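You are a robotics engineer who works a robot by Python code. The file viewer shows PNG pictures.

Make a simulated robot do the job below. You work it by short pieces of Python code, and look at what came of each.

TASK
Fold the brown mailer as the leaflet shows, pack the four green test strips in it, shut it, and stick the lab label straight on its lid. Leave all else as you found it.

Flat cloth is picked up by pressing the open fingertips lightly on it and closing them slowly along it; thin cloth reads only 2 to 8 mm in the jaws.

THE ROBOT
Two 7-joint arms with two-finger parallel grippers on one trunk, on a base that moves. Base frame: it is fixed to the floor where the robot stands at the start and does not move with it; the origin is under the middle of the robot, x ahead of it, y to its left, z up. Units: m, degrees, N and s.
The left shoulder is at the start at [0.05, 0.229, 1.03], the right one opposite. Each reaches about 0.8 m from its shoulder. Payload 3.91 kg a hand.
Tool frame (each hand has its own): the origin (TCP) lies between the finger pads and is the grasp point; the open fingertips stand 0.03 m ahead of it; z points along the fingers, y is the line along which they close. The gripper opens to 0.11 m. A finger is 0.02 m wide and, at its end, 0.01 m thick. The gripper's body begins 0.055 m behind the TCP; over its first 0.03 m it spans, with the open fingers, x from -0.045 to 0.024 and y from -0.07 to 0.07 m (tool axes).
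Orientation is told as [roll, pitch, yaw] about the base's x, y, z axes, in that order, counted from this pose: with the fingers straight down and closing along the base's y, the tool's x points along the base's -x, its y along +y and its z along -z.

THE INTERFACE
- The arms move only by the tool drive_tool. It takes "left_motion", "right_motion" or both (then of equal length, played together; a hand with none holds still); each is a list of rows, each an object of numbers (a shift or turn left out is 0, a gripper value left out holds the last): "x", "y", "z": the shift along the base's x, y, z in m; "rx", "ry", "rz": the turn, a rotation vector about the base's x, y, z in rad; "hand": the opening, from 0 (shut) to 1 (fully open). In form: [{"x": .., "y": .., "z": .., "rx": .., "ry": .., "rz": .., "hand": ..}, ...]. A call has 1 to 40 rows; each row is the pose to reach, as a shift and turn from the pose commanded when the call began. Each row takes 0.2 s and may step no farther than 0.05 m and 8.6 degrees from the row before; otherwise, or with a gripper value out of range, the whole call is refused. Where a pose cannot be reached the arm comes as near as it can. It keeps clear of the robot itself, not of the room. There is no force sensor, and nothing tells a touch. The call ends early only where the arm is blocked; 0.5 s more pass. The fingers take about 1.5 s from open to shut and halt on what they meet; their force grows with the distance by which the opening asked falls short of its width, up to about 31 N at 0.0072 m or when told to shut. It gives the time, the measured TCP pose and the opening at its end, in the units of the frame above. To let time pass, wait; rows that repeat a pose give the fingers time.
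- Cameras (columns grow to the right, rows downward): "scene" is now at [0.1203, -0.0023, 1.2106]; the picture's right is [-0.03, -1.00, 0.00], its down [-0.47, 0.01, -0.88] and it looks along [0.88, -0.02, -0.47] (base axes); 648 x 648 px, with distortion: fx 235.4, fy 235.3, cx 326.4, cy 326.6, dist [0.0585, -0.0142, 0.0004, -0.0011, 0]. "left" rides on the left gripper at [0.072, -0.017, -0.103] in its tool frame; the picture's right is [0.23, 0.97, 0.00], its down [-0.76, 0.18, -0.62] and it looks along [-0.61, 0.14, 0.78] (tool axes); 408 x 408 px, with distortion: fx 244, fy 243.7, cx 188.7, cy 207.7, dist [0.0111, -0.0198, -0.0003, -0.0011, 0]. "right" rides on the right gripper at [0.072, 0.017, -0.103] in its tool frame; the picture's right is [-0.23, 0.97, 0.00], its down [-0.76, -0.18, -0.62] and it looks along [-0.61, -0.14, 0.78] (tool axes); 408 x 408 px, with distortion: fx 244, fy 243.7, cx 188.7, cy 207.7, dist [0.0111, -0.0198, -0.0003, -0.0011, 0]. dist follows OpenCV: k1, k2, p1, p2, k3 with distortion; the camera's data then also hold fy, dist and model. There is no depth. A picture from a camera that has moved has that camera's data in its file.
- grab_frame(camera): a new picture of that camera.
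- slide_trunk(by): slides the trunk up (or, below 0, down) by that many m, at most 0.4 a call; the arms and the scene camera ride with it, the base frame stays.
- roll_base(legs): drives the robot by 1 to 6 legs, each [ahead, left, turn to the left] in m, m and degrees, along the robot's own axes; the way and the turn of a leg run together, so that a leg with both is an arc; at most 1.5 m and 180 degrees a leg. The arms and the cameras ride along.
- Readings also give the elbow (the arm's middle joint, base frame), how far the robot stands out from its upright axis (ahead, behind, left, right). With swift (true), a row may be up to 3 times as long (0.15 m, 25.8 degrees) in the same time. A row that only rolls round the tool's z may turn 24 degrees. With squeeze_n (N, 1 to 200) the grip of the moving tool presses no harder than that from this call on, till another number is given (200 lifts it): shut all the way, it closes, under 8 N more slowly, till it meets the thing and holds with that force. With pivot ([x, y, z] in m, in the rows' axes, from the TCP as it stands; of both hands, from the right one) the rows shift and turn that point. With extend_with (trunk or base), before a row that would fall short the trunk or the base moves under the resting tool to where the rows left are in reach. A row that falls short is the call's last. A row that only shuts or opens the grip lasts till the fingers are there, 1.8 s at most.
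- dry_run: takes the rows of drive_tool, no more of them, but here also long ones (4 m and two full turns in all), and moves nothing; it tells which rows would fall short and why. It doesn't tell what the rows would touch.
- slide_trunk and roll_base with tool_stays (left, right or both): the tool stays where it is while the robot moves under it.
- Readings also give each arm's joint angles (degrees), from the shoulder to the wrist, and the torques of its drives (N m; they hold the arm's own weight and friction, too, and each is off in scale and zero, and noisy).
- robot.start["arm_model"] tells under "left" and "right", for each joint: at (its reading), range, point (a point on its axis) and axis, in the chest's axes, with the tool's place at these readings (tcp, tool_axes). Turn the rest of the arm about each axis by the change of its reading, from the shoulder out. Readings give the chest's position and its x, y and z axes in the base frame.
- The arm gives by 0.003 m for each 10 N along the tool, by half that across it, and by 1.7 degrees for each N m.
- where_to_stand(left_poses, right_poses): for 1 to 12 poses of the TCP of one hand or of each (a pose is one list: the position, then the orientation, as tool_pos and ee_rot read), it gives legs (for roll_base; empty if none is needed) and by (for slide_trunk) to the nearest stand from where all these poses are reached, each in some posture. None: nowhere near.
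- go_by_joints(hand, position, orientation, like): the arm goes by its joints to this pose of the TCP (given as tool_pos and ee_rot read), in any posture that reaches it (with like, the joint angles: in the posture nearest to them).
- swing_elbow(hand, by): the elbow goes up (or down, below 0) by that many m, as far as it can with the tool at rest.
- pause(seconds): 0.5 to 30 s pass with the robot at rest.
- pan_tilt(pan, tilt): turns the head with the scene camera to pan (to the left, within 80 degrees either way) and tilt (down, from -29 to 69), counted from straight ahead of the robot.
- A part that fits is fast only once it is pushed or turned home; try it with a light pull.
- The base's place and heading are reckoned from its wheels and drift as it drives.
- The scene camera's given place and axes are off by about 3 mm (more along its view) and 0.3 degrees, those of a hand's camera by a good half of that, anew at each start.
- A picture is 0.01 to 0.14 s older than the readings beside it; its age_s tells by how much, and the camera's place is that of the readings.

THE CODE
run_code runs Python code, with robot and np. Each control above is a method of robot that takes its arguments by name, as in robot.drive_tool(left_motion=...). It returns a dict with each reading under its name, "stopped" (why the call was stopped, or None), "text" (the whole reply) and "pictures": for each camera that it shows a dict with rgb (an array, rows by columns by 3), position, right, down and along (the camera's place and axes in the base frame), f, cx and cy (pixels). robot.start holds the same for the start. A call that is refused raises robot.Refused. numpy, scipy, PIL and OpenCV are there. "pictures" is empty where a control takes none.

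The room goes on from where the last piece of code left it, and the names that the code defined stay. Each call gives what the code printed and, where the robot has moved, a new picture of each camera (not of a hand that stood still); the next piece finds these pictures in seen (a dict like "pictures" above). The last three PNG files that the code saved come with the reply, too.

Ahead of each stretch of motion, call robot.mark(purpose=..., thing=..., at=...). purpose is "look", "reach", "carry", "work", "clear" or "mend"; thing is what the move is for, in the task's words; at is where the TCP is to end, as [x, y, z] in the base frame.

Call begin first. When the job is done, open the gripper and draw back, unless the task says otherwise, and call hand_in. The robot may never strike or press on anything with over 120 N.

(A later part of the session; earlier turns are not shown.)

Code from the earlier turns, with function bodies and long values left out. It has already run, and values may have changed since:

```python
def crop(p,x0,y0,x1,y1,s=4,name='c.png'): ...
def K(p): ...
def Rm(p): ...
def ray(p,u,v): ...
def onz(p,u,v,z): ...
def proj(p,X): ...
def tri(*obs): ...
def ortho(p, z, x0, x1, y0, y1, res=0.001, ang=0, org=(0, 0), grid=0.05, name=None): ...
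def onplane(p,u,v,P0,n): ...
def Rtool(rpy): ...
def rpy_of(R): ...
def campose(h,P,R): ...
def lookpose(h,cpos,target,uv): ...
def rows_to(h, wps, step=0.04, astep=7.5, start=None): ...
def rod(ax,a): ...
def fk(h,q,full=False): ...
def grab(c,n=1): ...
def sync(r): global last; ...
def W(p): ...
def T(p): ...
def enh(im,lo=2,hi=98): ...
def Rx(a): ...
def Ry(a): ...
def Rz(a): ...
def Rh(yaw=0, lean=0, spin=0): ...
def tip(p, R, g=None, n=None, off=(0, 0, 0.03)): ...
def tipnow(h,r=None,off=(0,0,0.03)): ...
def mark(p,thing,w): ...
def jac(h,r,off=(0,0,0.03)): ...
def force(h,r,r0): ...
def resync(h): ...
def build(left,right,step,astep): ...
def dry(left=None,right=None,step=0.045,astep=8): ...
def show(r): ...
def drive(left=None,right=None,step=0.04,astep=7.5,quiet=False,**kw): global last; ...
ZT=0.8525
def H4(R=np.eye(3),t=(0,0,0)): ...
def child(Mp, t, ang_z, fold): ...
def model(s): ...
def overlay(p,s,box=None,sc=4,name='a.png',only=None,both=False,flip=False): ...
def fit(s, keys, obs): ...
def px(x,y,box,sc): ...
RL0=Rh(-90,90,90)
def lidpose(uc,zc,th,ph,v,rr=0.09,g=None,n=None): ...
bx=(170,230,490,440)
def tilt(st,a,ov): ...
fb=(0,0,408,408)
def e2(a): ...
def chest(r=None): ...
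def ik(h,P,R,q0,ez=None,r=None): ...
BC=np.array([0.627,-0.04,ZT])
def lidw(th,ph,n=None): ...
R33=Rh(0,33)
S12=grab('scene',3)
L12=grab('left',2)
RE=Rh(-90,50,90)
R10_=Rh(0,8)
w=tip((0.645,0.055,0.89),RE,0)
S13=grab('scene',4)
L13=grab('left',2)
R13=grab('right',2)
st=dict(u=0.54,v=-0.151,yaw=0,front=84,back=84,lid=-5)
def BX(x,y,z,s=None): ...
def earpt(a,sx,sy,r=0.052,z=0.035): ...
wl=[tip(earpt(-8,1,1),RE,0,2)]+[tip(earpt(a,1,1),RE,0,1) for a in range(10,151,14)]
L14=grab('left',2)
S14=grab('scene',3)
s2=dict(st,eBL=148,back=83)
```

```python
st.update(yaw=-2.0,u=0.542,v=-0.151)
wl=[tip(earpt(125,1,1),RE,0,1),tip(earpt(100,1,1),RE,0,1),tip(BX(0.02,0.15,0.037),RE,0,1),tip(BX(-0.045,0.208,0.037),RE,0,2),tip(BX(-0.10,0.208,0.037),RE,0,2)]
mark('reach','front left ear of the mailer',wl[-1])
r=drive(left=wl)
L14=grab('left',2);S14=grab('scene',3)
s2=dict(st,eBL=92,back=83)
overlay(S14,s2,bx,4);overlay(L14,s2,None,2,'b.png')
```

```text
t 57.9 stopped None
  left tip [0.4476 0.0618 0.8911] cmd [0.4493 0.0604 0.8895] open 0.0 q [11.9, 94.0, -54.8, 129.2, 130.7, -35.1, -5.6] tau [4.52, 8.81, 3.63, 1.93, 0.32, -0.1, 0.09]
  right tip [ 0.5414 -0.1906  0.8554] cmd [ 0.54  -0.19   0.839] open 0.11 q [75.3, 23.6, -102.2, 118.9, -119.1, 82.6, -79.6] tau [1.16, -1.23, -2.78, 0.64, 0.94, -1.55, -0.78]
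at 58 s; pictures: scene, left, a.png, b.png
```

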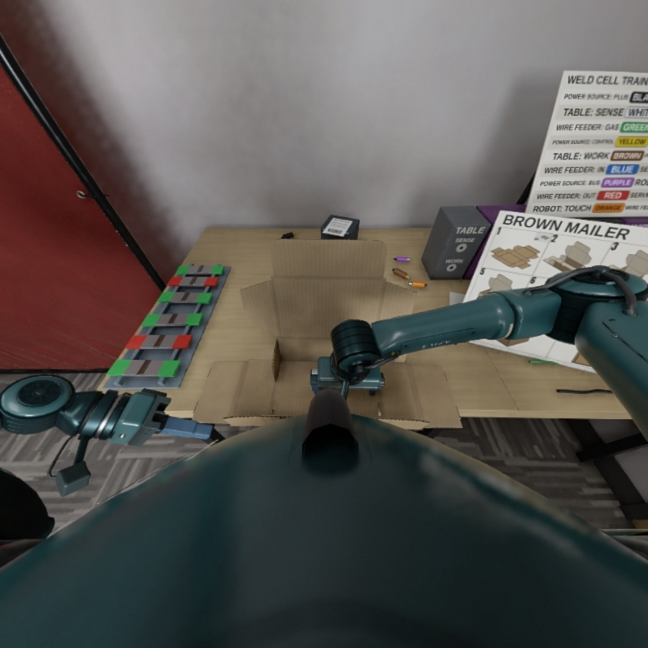

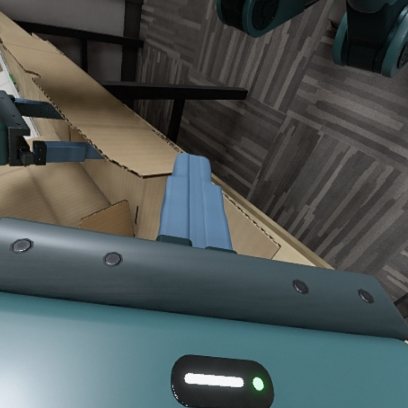

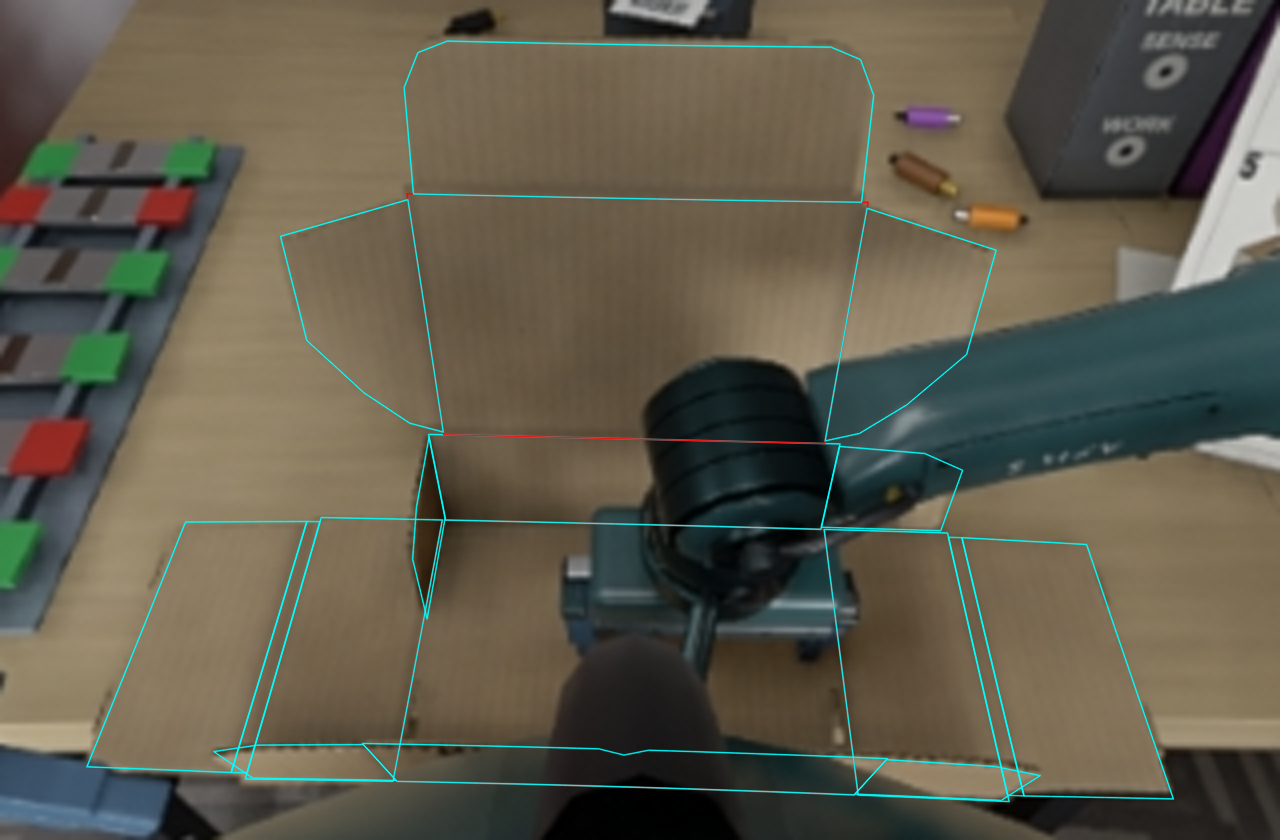

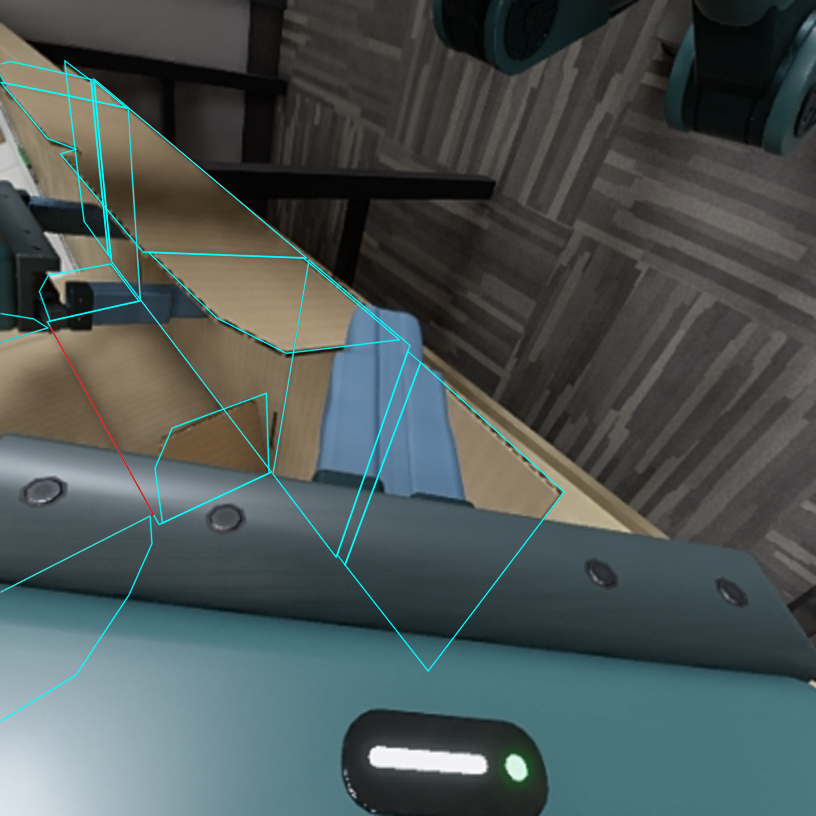

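```python
st.update(yaw=-1.6,u=0.542,v=-0.151,eBL=92,back=81)
wl=[tip(earpt(-10,-1,1),RE,0,2)]+[tip(earpt(a,-1,1),RE,0,1) for a in range(10,151,14)]
mark('work','front left ear of the mailer',wl[-1])
r=drive(left=wl)
L14=grab('left',2);S14=grab('scene',3)
s2=dict(st,eFL=142)
overlay(S14,s2,bx,4);overlay(L14,s2,None,2,'b.png')
```

```text
t 61.0 stopped None
  left tip [ 0.5046 -0.067   0.8904] cmd [ 0.5026 -0.072   0.8875] open 0.0 q [28.5, 63.3, -59.0, 128.5, 87.6, -44.1, 44.3] tau [4.11, 0.39, 1.27, 5.89, 1.03, 0.68, 0.11]
  right tip [ 0.5411 -0.1906  0.8554] cmd [ 0.54  -0.19   0.839] open 0.11 q [75.5, 23.8, -102.1, 119.2, -118.8, 82.6, -79.8] tau [1.42, -2.59, -2.43, -0.1, 0.8, -1.75, -0.67]
at 61 s; pictures: scene, left, a.png, b.png
```

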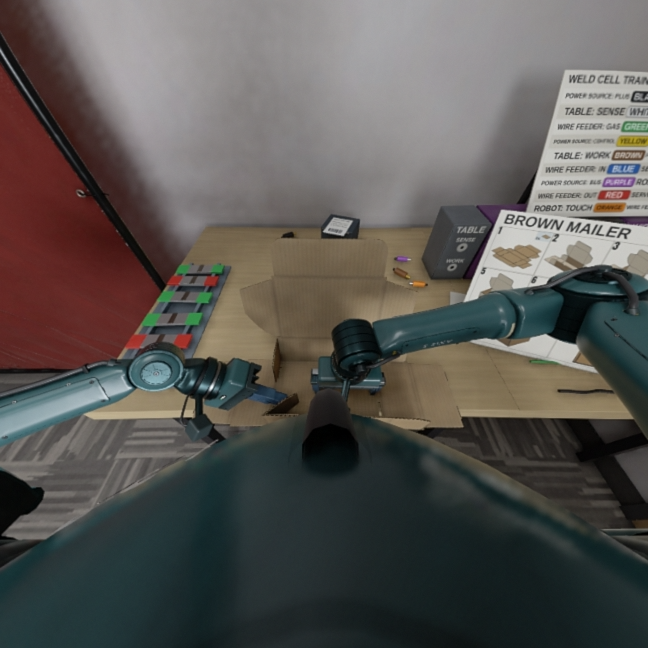

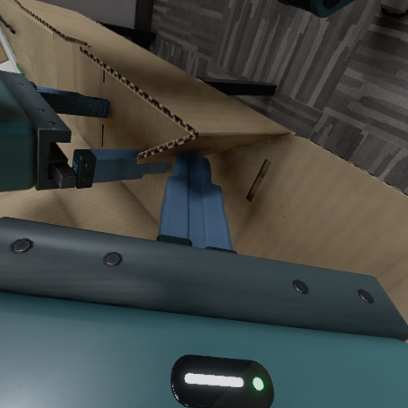

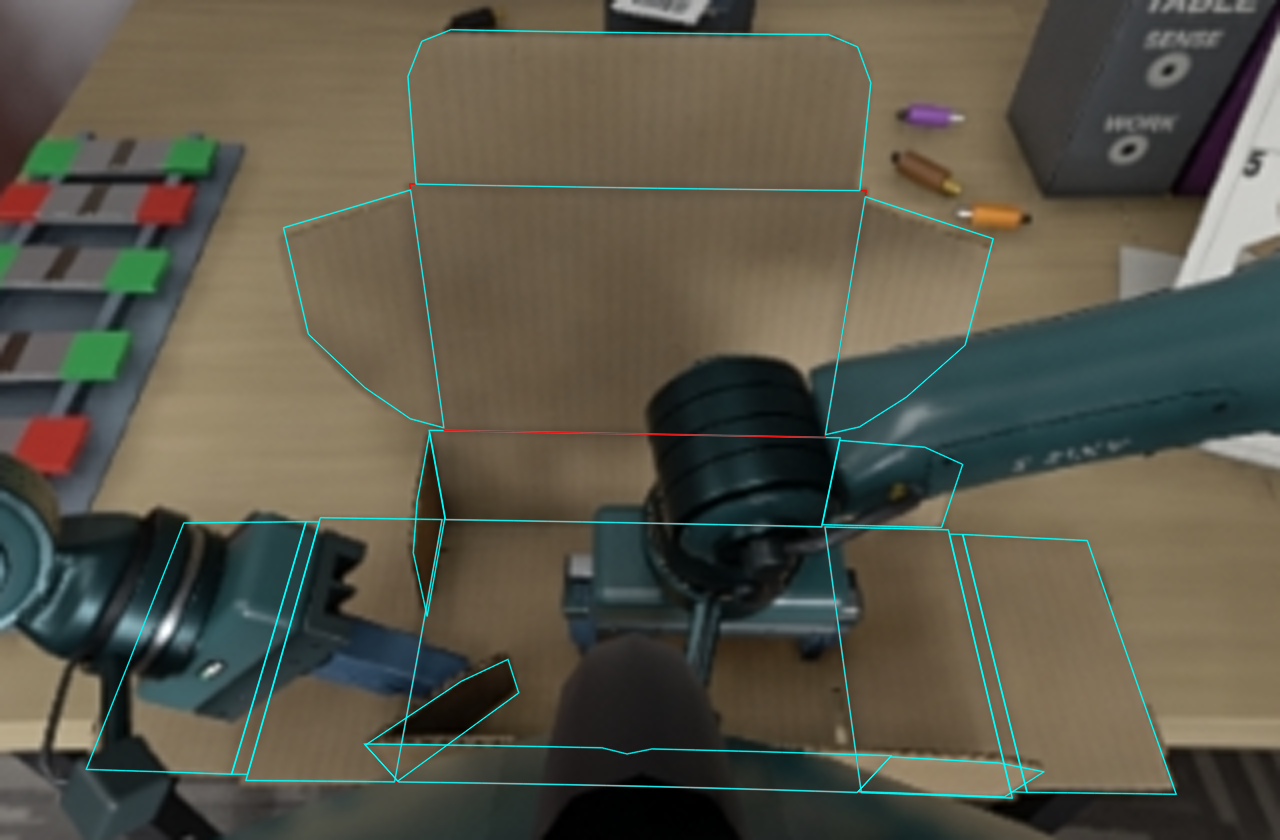

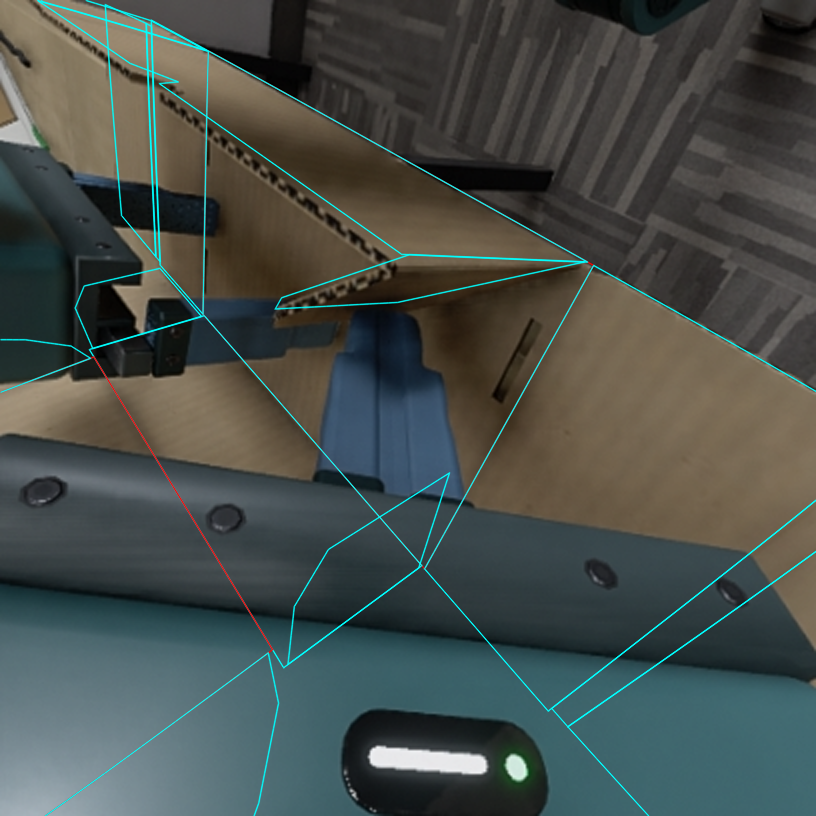

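```python
RER=Rh(90,50,-90);RH4=Rh(0,4)
wl=[tip(earpt(125,-1,1),RE,0,1),tip(earpt(100,-1,1),RE,0,1),tip(BX(-0.025,0.145,0.045),RE,0,1),tip(BX(-0.02,0.15,0.10),Rh(-90,38,90),0.3,2),tip(BX(-0.008,0.09,0.115),Rh(-90,15,90),0.73,4),tip(BX(-0.002,0.045,0.085),RH4,0.73,3),tip(BX(-0.002,0.045,0.012),RH4,0.73,3),tip(BX(-0.002,0.045,-0.017),RH4,0.73,2)]
wr=[tip((0.54,-0.19,0.839),R10_,None,2),tip(BX(0,-0.045,0.025),R10_,0.6,1),tip(BX(0,-0.13,0.045),Rh(90,22,-90),0,4),tip(BX(0.015,-0.21,0.04),RER,0,4),tip(BX(0.10,-0.208,0.037),RER,0,4)]
mark('reach','back right ear of the mailer',wr[-1])
r=drive(left=wl,right=wr,astep=8)
L14=grab('left',2);S14=grab('scene',3);R14=grab('right',2)
st.update(eFL=92,front=85)
overlay(S14,st,bx,4);overlay(L14,st,None,2,'b.png');overlay(R14,st,None,2,'c.png')
```

```text
t 65.7 stopped None
  left tip [ 0.5421 -0.106   0.8531] cmd [ 0.5413 -0.106   0.8355] open 0.0802 q [63.8, 25.2, -89.3, 116.2, 60.3, -91.1, 90.6] tau [0.02, 1.16, -4.77, -2.88, -0.57, 1.76, -0.02]
  right tip [ 0.6364 -0.3626  0.8917] cmd [ 0.6362 -0.3617  0.8895] open 0.0 q [46.7, 63.4, -63.9, 93.0, -58.1, 61.7, -172.0] tau [10.09, 4.52, 6.07, 2.12, 0.83, -0.29, -0.27]
at 66 s; pictures: scene, right, left, a.png, b.png, c.png
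```

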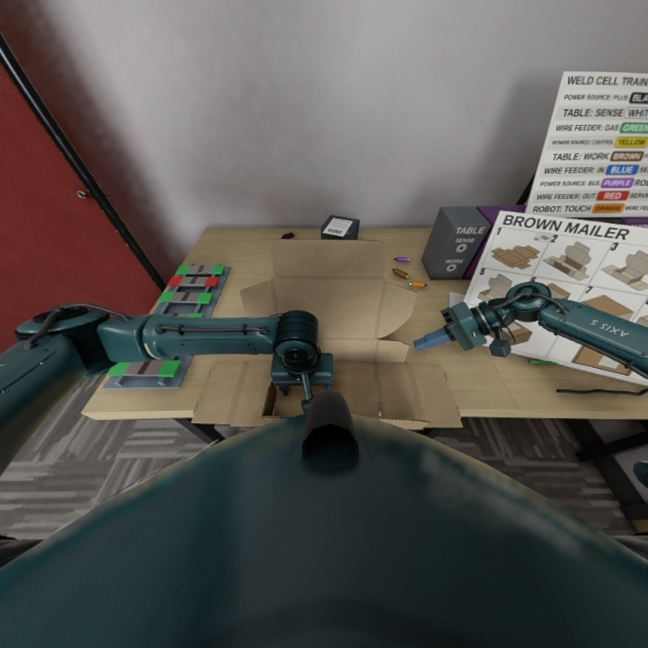

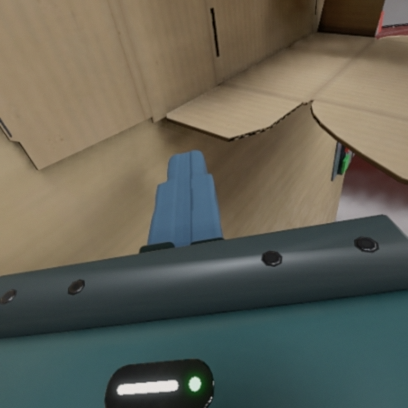

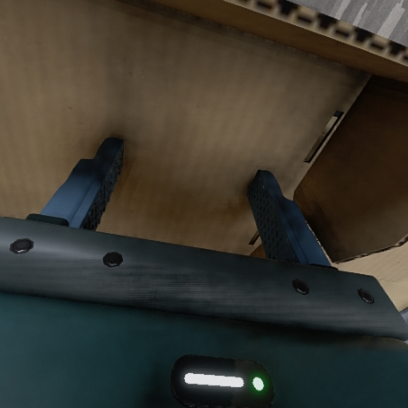

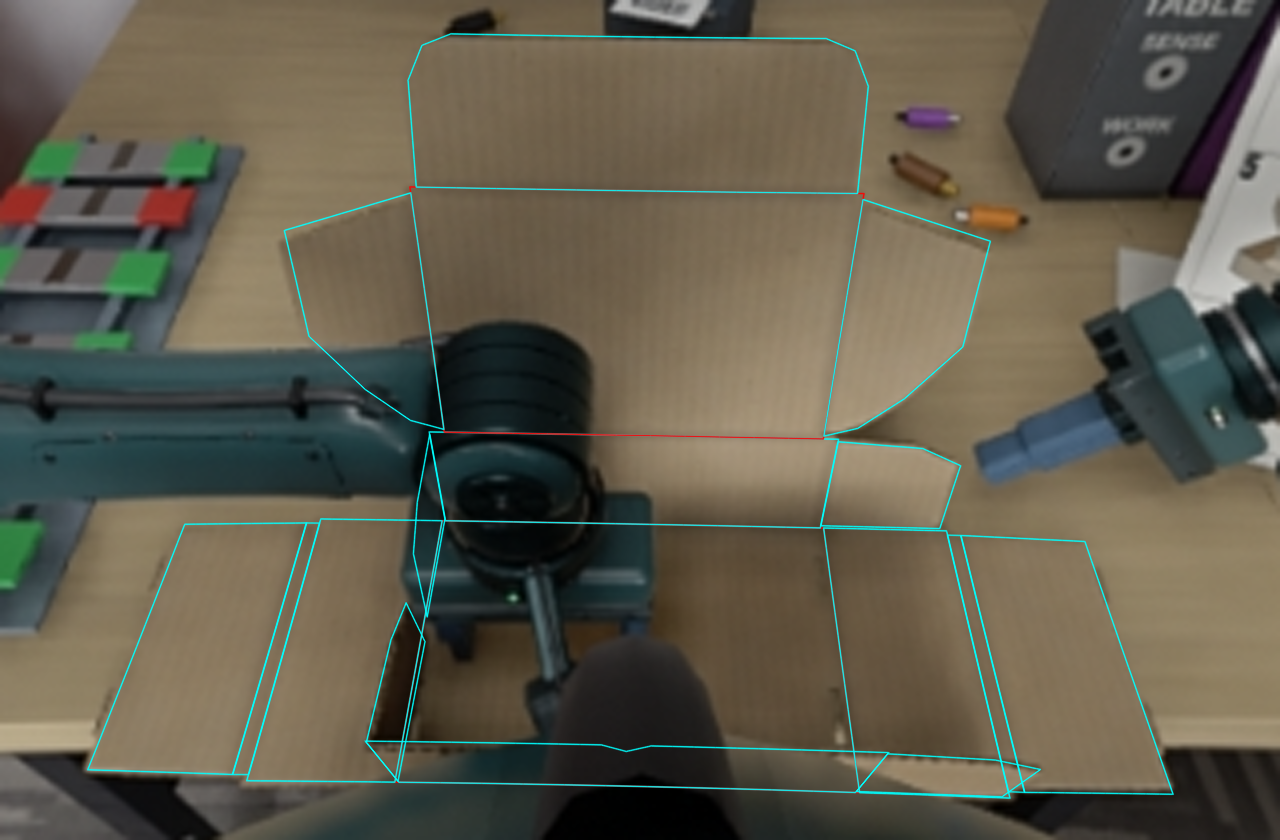

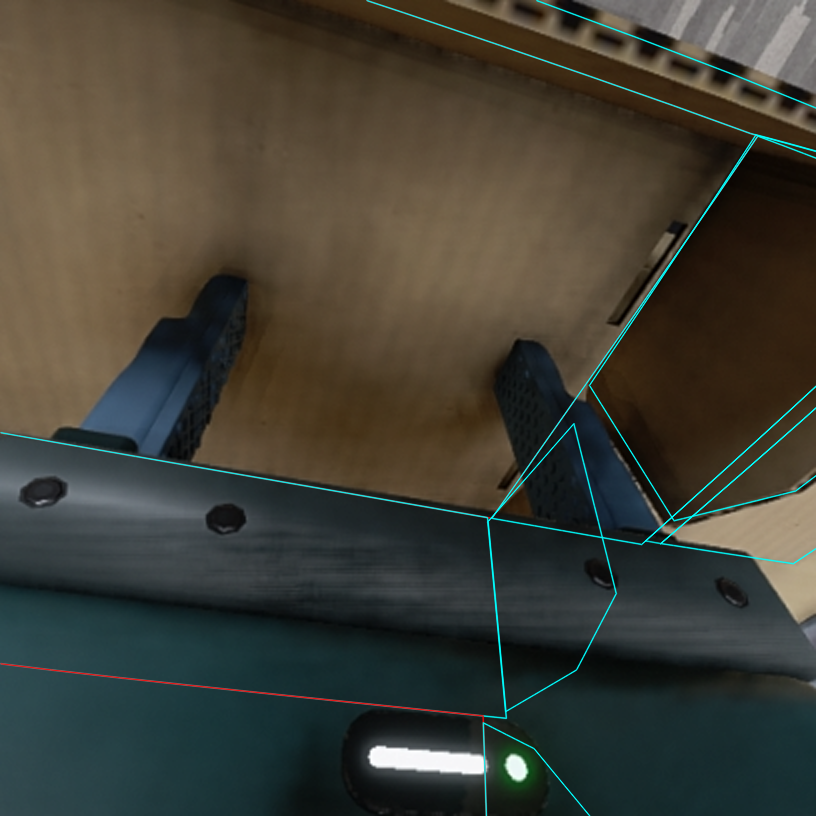

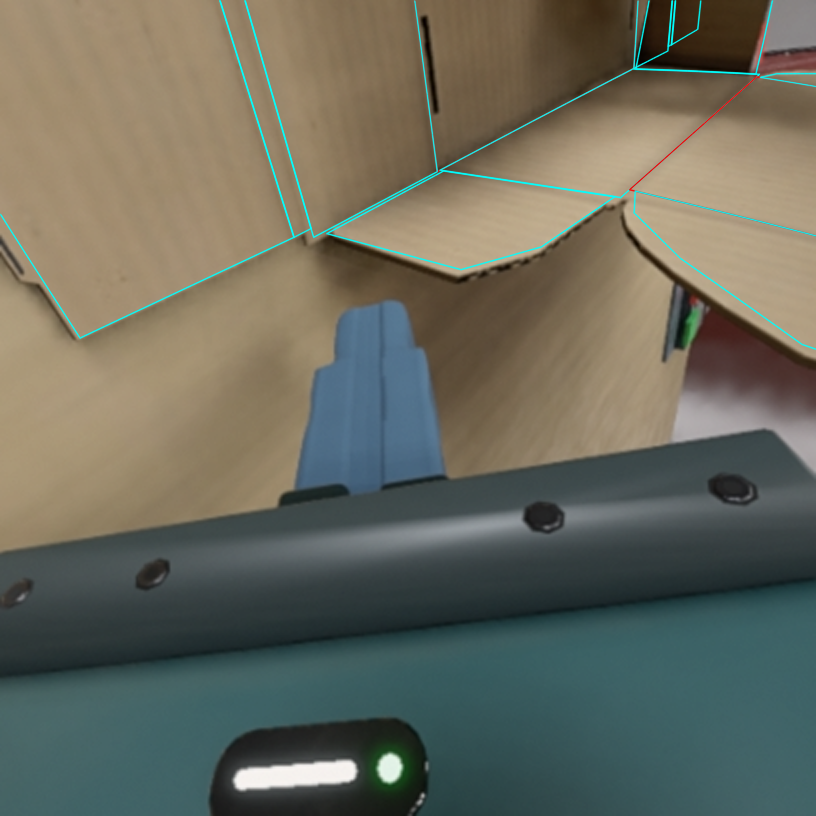

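```python
RER2=Rh(90,50,-108)
w1=[tip(earpt(-9,1,-1),RER,0,2)]+[tip(earpt(a,1,-1),RER,0,1) for a in range(10,151,14)]+[tip(earpt(152,1,-1),RER,0,1)]
w2=[tip(earpt(125,1,-1),RER,0,1),tip(earpt(100,1,-1),RER,0,1),tip(BX(0.02,-0.15,0.037),Rh(90,50,-96),0,1),tip(BX(-0.045,-0.208,0.037),RER2,0,2),tip(BX(-0.10,-0.208,0.037),RER2,0,2)]
w3=[tip(earpt(-10,-1,-1),RER2,0,2)]+[tip(earpt(a,-1,-1),Rh(90,50,-108+18*min(1,a/90)),0,1) for a in range(10,151,14)]
dry(right=w1+w2+w3)
mark('work','back right ear of the mailer',w1[-1])
r=drive(right=w1)
mark('reach','front right ear of the mailer',w2[-1])
r=drive(right=w2)
S14=grab('scene',3);R14=grab('right',2)
st.update(eBR=92)
overlay(S14,st,bx,4);overlay(R14,st,None,2,'c.png')
```

```text
34 every row is in reach
t 68.8 stopped None
  left tip [ 0.5449 -0.1054  0.8528] cmd [ 0.5413 -0.106   0.8355] open 0.0802 q [63.8, 25.5, -89.1, 116.2, 60.0, -91.1, 91.5] tau [-1.54, -2.23, -5.25, -1.23, 0.17, 2.37, -0.56]
  right tip [ 0.5838 -0.2376  0.8883] cmd [ 0.5828 -0.2287  0.8875] open 0.0 q [45.0, 57.1, -69.0, 111.8, -77.3, 45.8, -146.1] tau [9.49, -4.55, 5.77, 8.16, 1.39, -1.11, -0.84]
t 70.9 stopped None
  left tip [ 0.5448 -0.1055  0.8528] cmd [ 0.5413 -0.106   0.8355] open 0.0802 q [63.8, 25.2, -89.1, 116.1, 59.9, -91.2, 91.6] tau [-1.25, -0.51, -5.47, -1.36, 0.35, 1.79, -0.59]
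  right tip [ 0.4378 -0.3563  0.8888] cmd [ 0.4362 -0.3561  0.8895] open 0.0 q [26.4, 93.6, -69.7, 130.2, -52.0, 35.5, -165.9] tau [3.89, 6.95, 3.86, 2.62, 0.47, -0.17, -0.19]
at 71 s; pictures: scene, right, a.png, c.png
```

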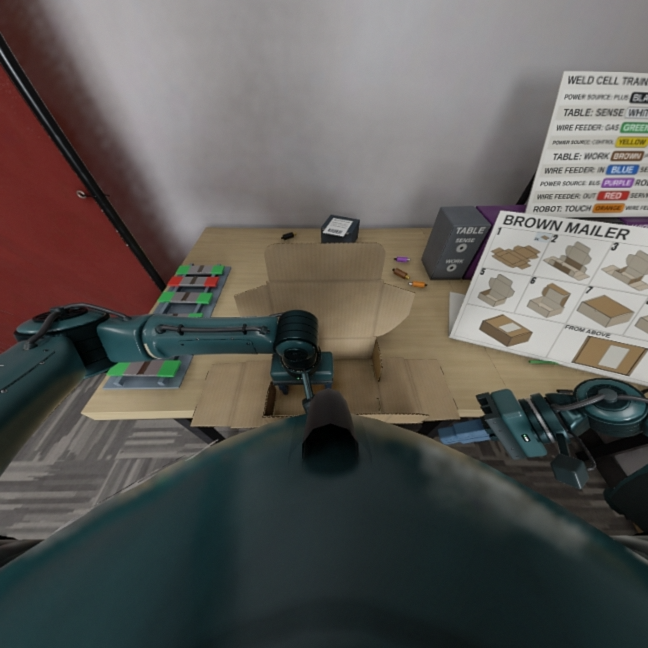

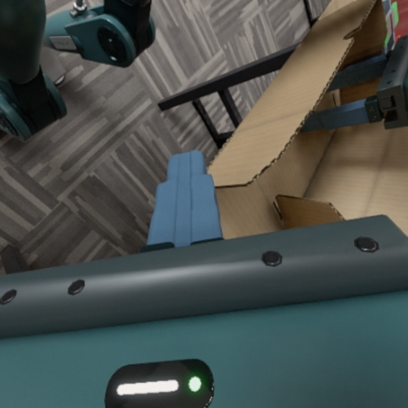

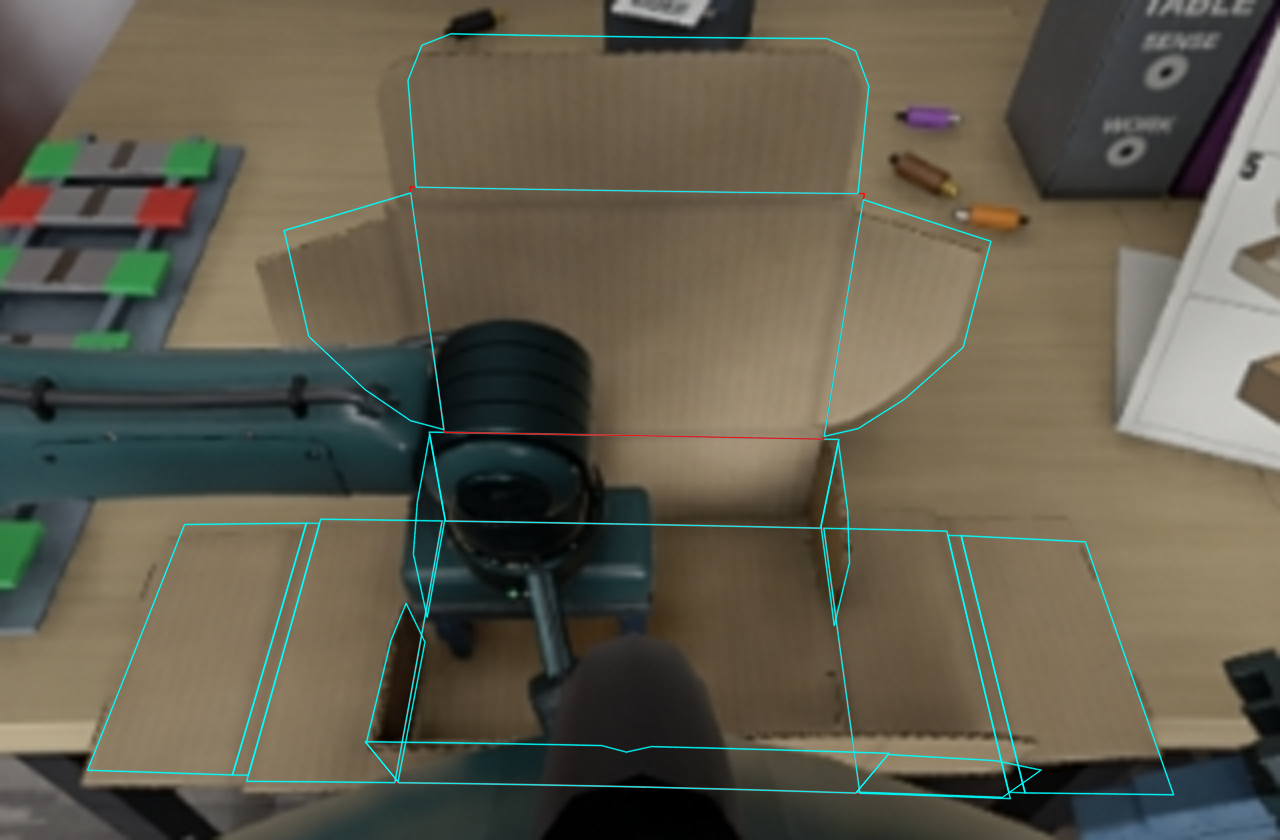

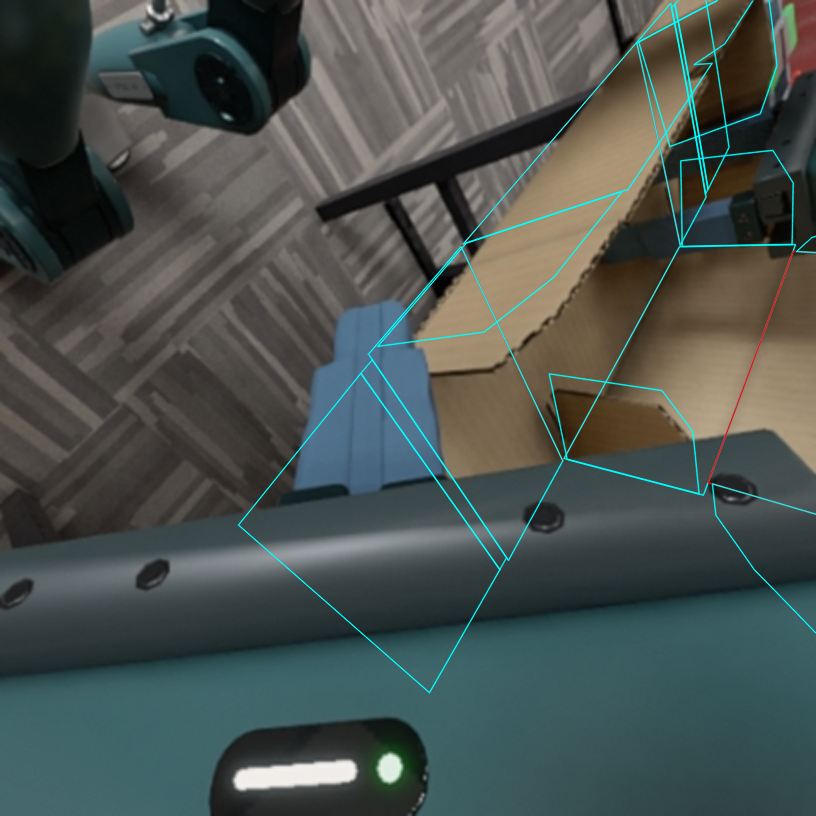

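```python
obs=[(S14,'iR',2,*px(1068,518,bx,4)),(S14,'iL',1,*px(173,535,bx,4)),(S14,'iL',2,*px(83,784,bx,4)),(S14,'iR',1,*px(1156,757,bx,4)),(S14,'dL',4,*px(258,262,bx,4)),(S14,'dR',4,*px(982,250,bx,4)),(R14,'eFR',2,*px(495,368,fb,2)),(R14,'eBR',1,*px(557,391,fb,2)),(R14,'eBR',2,*px(660,404,fb,2))]
st=fit(st,['u','v','yaw','back','front','eBR'],obs)
w3=[tip(earpt(-10,-1,-1),RER2,0,2)]+[tip(earpt(a,-1,-1),Rh(90,50,-108+18*min(1,a/90)),0,1) for a in np.linspace(10,146,11)]
mark('work','front right ear of the mailer',w3[-1])
r=drive(right=w3)
S14=grab('scene',3);R14=grab('right',2)
s2=dict(st,eFR=140)
overlay(S14,s2,bx,4);overlay(R14,s2,None,2,'c.png')
```

```text
{'u': 0.5484, 'v': -0.1495, 'yaw': 1.305, 'back': 84.53, 'front': 82.1596, 'eBR': 90.5839} res [-0.6 -1.3 -0.4 -0.1  0.7  0.3  1.4 -1.1  0.5 -3.9 -1.7 -4.2  0.  -0.
 -4.3 -1.6 -1.8 -1.6]
t 73.9 stopped None
  left tip [ 0.5448 -0.1056  0.8528] cmd [ 0.5413 -0.106   0.8355] open 0.0803 q [64.0, 25.3, -89.0, 116.3, 60.1, -91.4, 91.6] tau [-1.57, -0.65, -5.2, -0.94, 0.36, 2.08, -0.59]
  right tip [ 0.5135 -0.234   0.8887] cmd [ 0.5111 -0.2311  0.8875] open 0.0 q [39.9, 64.5, -70.5, 126.2, -87.0, 40.7, -138.1] tau [6.14, 1.2, 3.73, 5.69, 0.89, -0.99, -0.18]
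at 74 s; pictures: scene, right, a.png, c.png
```

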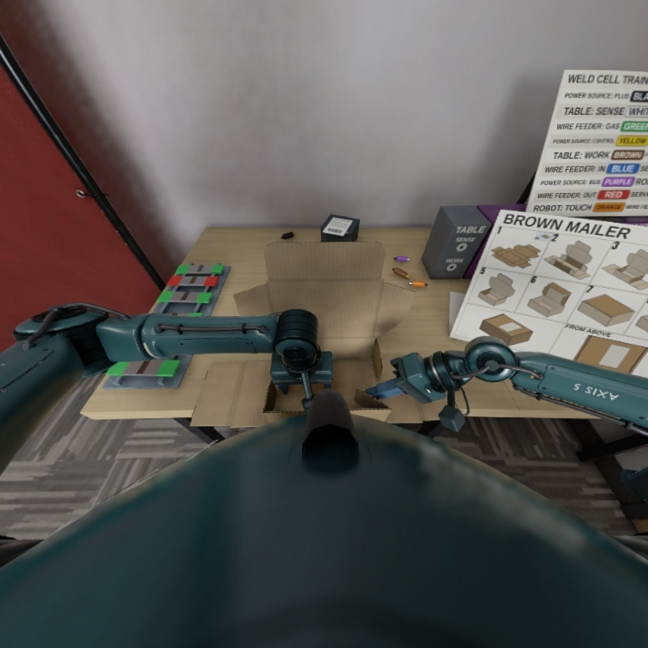

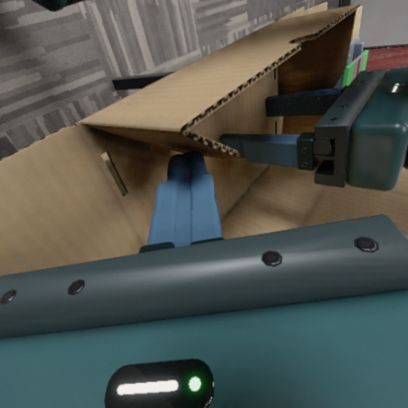

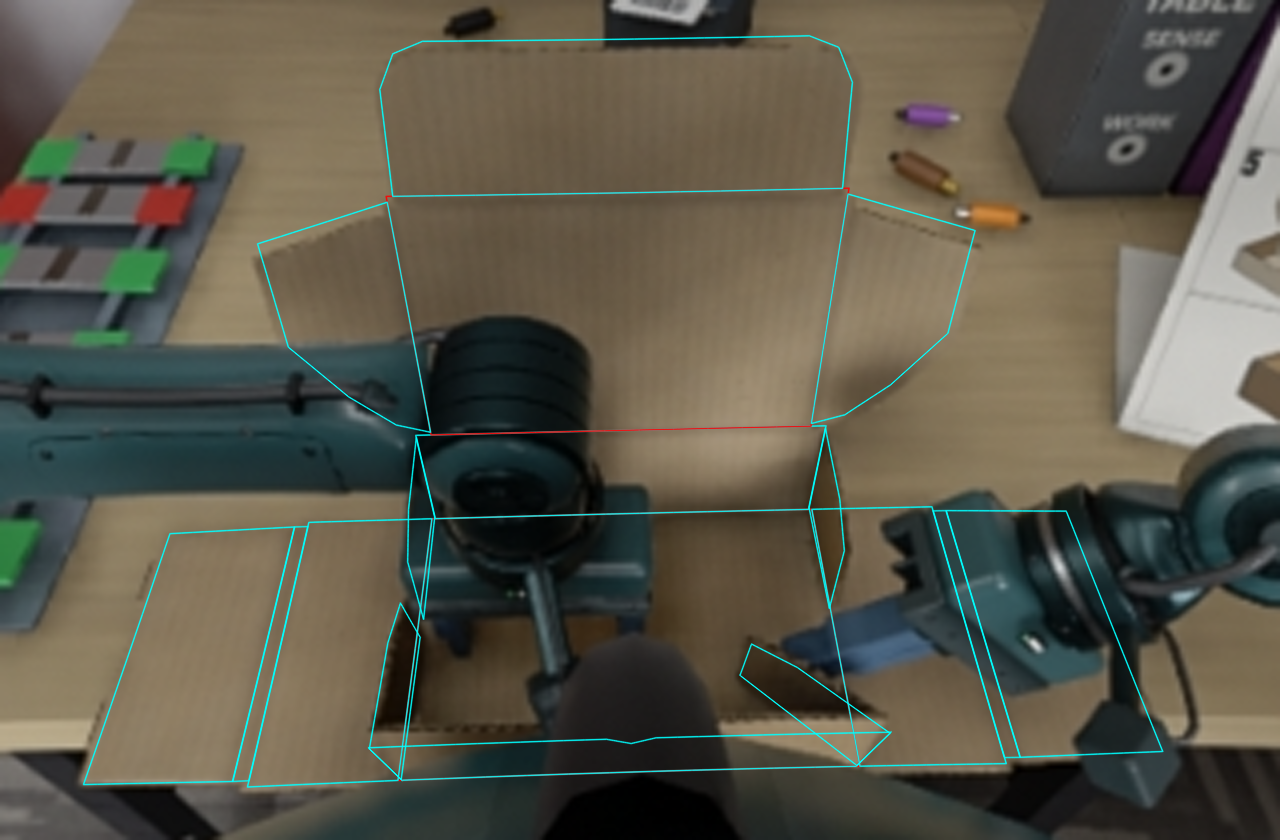

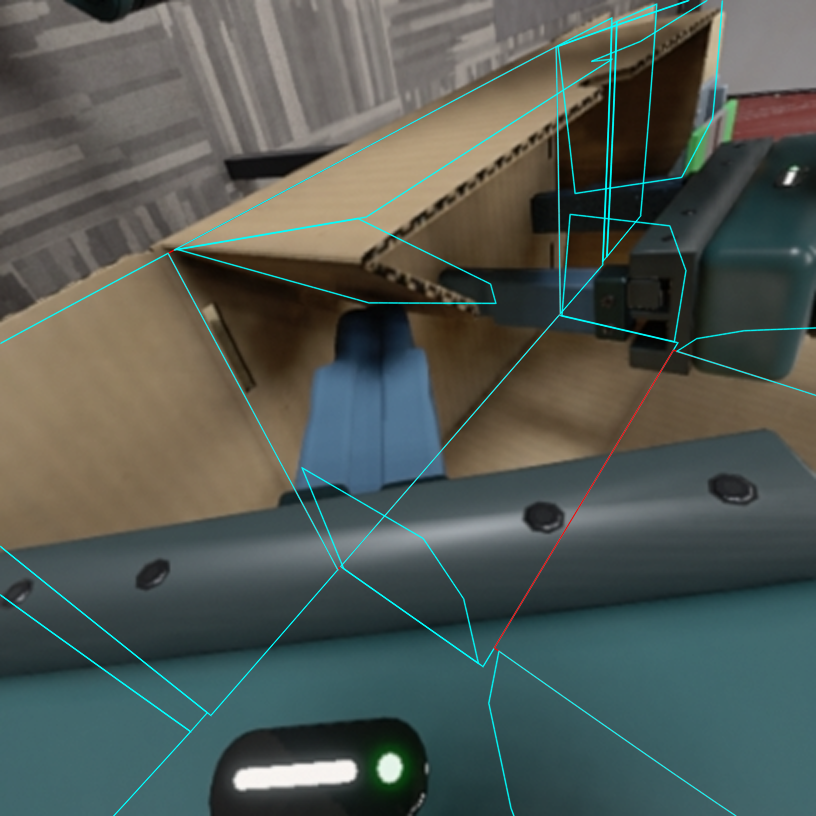

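```python
RU=Rh(50,48,-65)
wr=[tip(earpt(122,-1,-1),RER,0,1),tip(earpt(98,-1,-1),RER,0,1),tip(BX(-0.03,-0.15,0.04),Rh(88,50,-92),0,1),tip((0.45,-0.36,0.885),Rh(66,48,-78),0,4),tip((0.425,-0.372,0.855),RU,0,2),tip((0.425,-0.372,0.825),RU,0,1)]
wl=[tip((0.5413,-0.106,0.8355),RH4,None,3),tip((0.535,-0.106,0.8355),Rh(-6,4),None,6)]
mark('reach','right side wall of the mailer',wr[-1])
r=drive(right=wr,left=wl)
S15=grab('scene',4);R15=grab('right',2);L15=grab('left',2)
st.update(eFR=91,yaw=-2,u=0.541,front=85,back=83)
overlay(S15,st,bx,4);overlay(R15,st,None,2,'c.png');overlay(L15,st,None,2,'b.png')
```

```text
t 77.1 stopped None
  left tip [ 0.5408 -0.1077  0.8531] cmd [ 0.535  -0.106   0.8355] open 0.0808 q [64.7, 25.5, -90.0, 117.6, 59.9, -90.6, 87.7] tau [-2.41, 0.4, -7.21, -0.66, 1.47, 0.65, -0.6]
  right tip [ 0.4265 -0.3752  0.8269] cmd [ 0.425 -0.372  0.825] open 0.0 q [-65.6, 107.9, -15.6, 136.0, -74.2, -33.3, -172.9] tau [4.18, 2.83, 1.27, 3.87, -0.14, -0.51, -0.27]
at 77 s; pictures: scene, right, left, a.png, c.png, b.png
```

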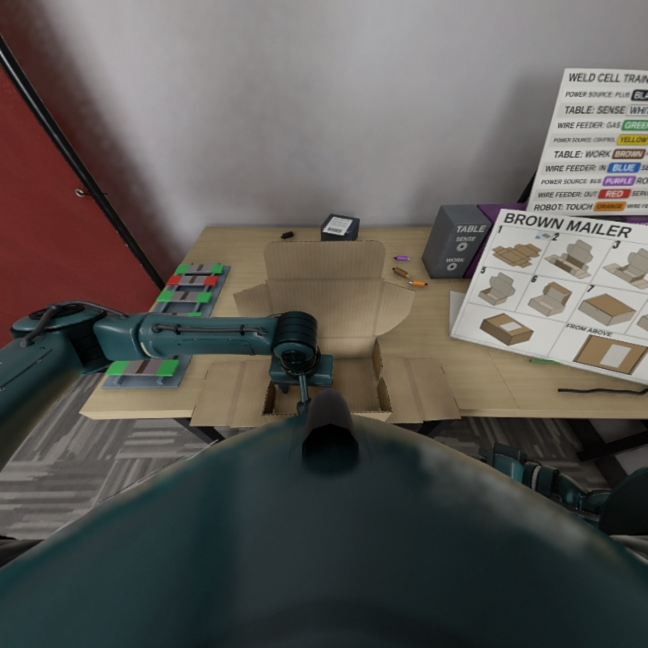

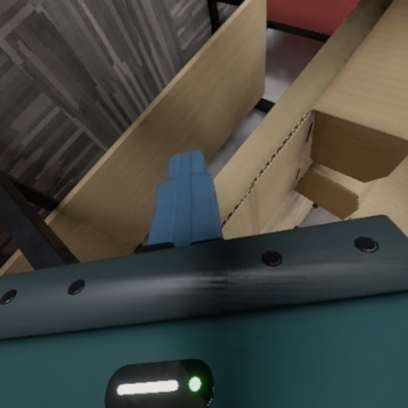

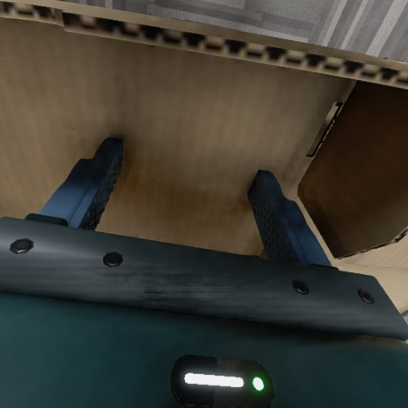

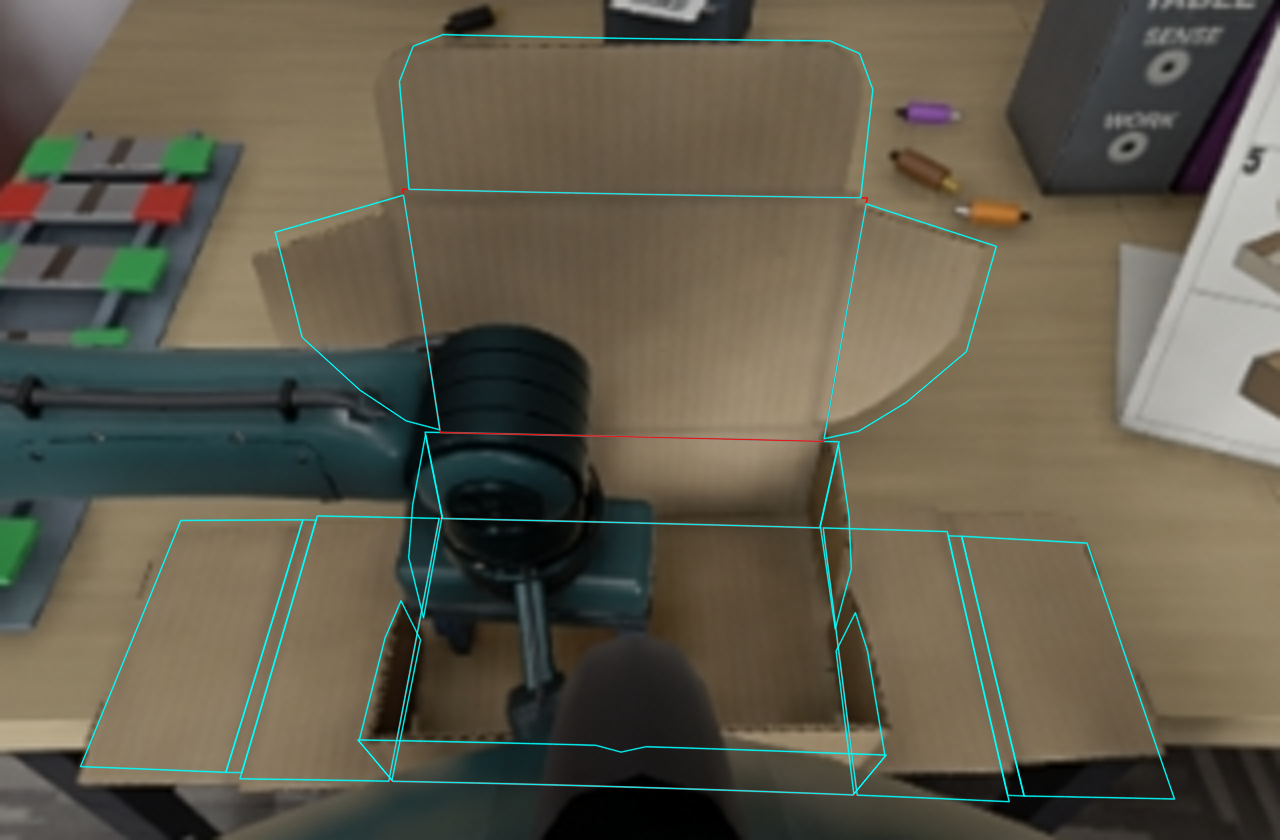

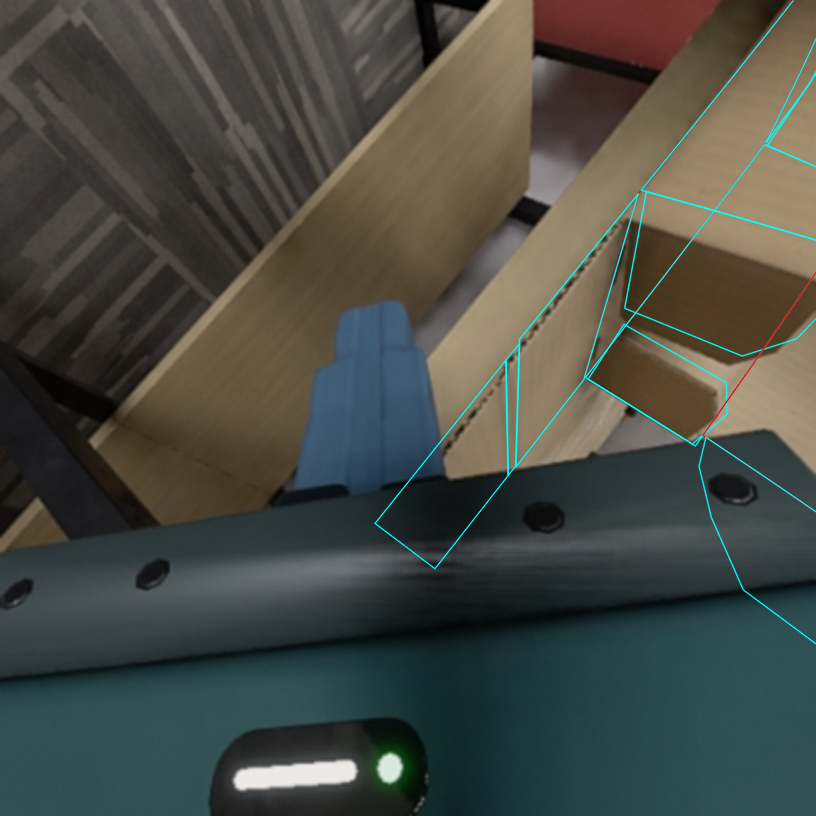

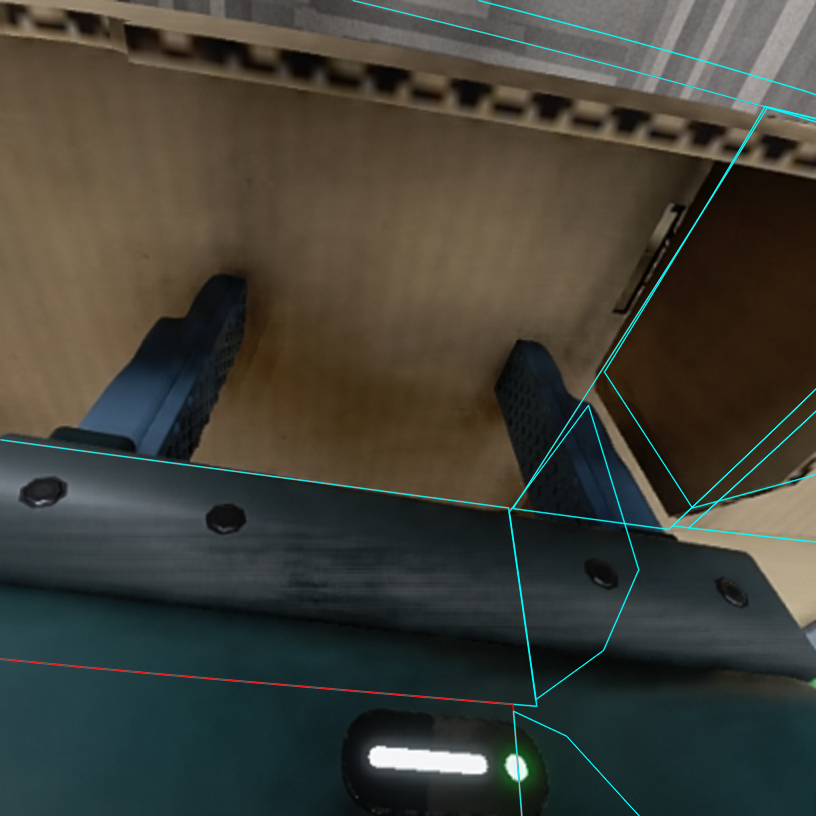

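```python
obs=[(S15,'iR',2,*px(1071,514,bx,4)),(S15,'iL',1,*px(171,530,bx,4)),(S15,'iL',2,*px(80,781,bx,4)),(S15,'iR',1,*px(1162,755,bx,4)),(R15,'front',6,*px(628,221,fb,2)),(R15,'eFR',2,*px(735,362,fb,2)),(S15,'front',5,*px(886,731,bx,4))]
st=fit(st,['u','v','yaw','front','eFR'],obs)
print(T(onz(S15,*px(1230,718,bx,4),0.85)),T(onz(S15,*px(40,723,bx,4),0.85)),T(onz(R15,*px(440,352,fb,2),0.85)))
print(model(st)['iR'][1],RU.round(2))
TH=0.0027
def d2(a):return np.array([np.cos(np.radians(a)),np.sin(np.radians(a))])
def wingpts(w,psi,s1=0.055,s2=0.024):
    P0=np.array([0.1175,0]);P2=P0+0.0745*d2(w)+0.008*d2(w+psi/2)
    return P2+s1*d2(w+psi)+TH*d2(w+psi-90),P0+s2*d2(w)+TH*d2(w-90)
def side(sy,c,lam,x,op,n=1,yaw=90,tot=0):
    return tip(BX(x,sy*c[0],c[1]),Rz(st['yaw'])@Rh(-sy*yaw,lam,sy*yaw-sy*tot),min(1,max(0,op/0.11)),n)
def phaseA(sy,w,psi,op,x,lam=52,s1=0.055,**k):
    C1,_=wingpts(w,psi,s1);g=d2(180-lam);e=0.008*np.clip((180-lam+15-(w+psi))/30,0,1)
    return side(sy,C1-g*(op/2+e),lam,x,op,**k)
def phaseB(sy,psi,x=0,w=90,sq=0,s1=0.055,s2=0.024,**k):
    C1,C2=wingpts(w,psi,s1,s2);d=C1-C2;op=np.linalg.norm(d);lam=np.degrees(np.arctan2(d[1],-d[0]))
    return side(sy,(C1+C2)/2,lam,x,op-sq,**k)
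for psi in range(60,181,15):
    C1,C2=wingpts(90,psi);d=C1-C2;print(psi,C1,np.linalg.norm(d).round(4),np.degrees(np.arctan2(d[1],-d[0])).round())
u0=[tip((0.484,-0.372,0.824),RU,0,3),tip((0.484,-0.372,0.868),RU,0,3)]
A1=[phaseA(-1,18,8,0,-0.045,49,0.045,yaw=60,tot=-14),phaseA(-1,32,12,0,-0.03,50,0.05,yaw=72,tot=-12),phaseA(-1,46,16,0.01,-0.015,51,yaw=84,tot=-8),phaseA(-1,60,20,0.03,-0.005,tot=-4)]
A2=[phaseA(-1,75,25,0.055,0),phaseA(-1,89,31,0.08,0),phaseA(-1,90,50,0.1,0)]
Bp=[phaseB(-1,p) for p in(70,100,130,160,178)]
dry(right=u0+A1);dry(right=u0+A1+A2+Bp)
```

```text
{'u': 0.5477, 'v': -0.1491, 'yaw': 0.8781, 'front': 84.7537, 'eFR': 93.8094} res [-0.4 -0.1 -0.3 -0.   0.3 -0.1  0.7  0.3  0.4 -0.3  0.4  0.3  0.8 -1.1]
[ 0.5004 -0.4655  0.85  ] [0.5016 0.1559 0.85  ] [ 0.4182 -0.371   0.85  ]
[[ 0.4765 -0.3502  0.8525]
 [ 0.4796 -0.4232  0.8525]
 [ 0.6241 -0.421   0.8525]
 [ 0.625  -0.348   0.8525]] [[-0.88  0.07  0.48]
 [ 0.37  0.74  0.57]
 [-0.31  0.67 -0.67]]
60 [0.0672 0.1113] 0.1021 59.0
75 [0.0602 0.0977] 0.095 51.0
90 [0.0568 0.0829] 0.0865 43.0
105 [0.0573 0.0677] 0.0766 35.0
120 [0.0616 0.0533] 0.0655 27.0
135 [0.0693 0.0406] 0.0535 18.0
150 [0.0799 0.0303] 0.0408 9.0
165 [0.0927 0.0231] 0.0275 -2.0
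180 [0.1068 0.0195] 0.0141 -19.0
13 right hand would fall short: row 3 (row 3: joint 1, 7 at its end (1 is at the shoulder); short by 0.021 m and 0.0 degrees; another posture of the arm reaches the last pose; with extend_with the robot looks for a place from which the rows are in reach)
28 right hand would fall short: row 3, 20, 21, 22, 23, 24, 25, 26, 27, 28 (row 3: joint 1, 7 at its end (1 is at the shoulder); short by 0.021 m and 0.0 degrees; another posture of the arm reaches the last pose; with extend_with the robot looks for a place from which the rows are in reach)
at 77 s; pictures: scene
```

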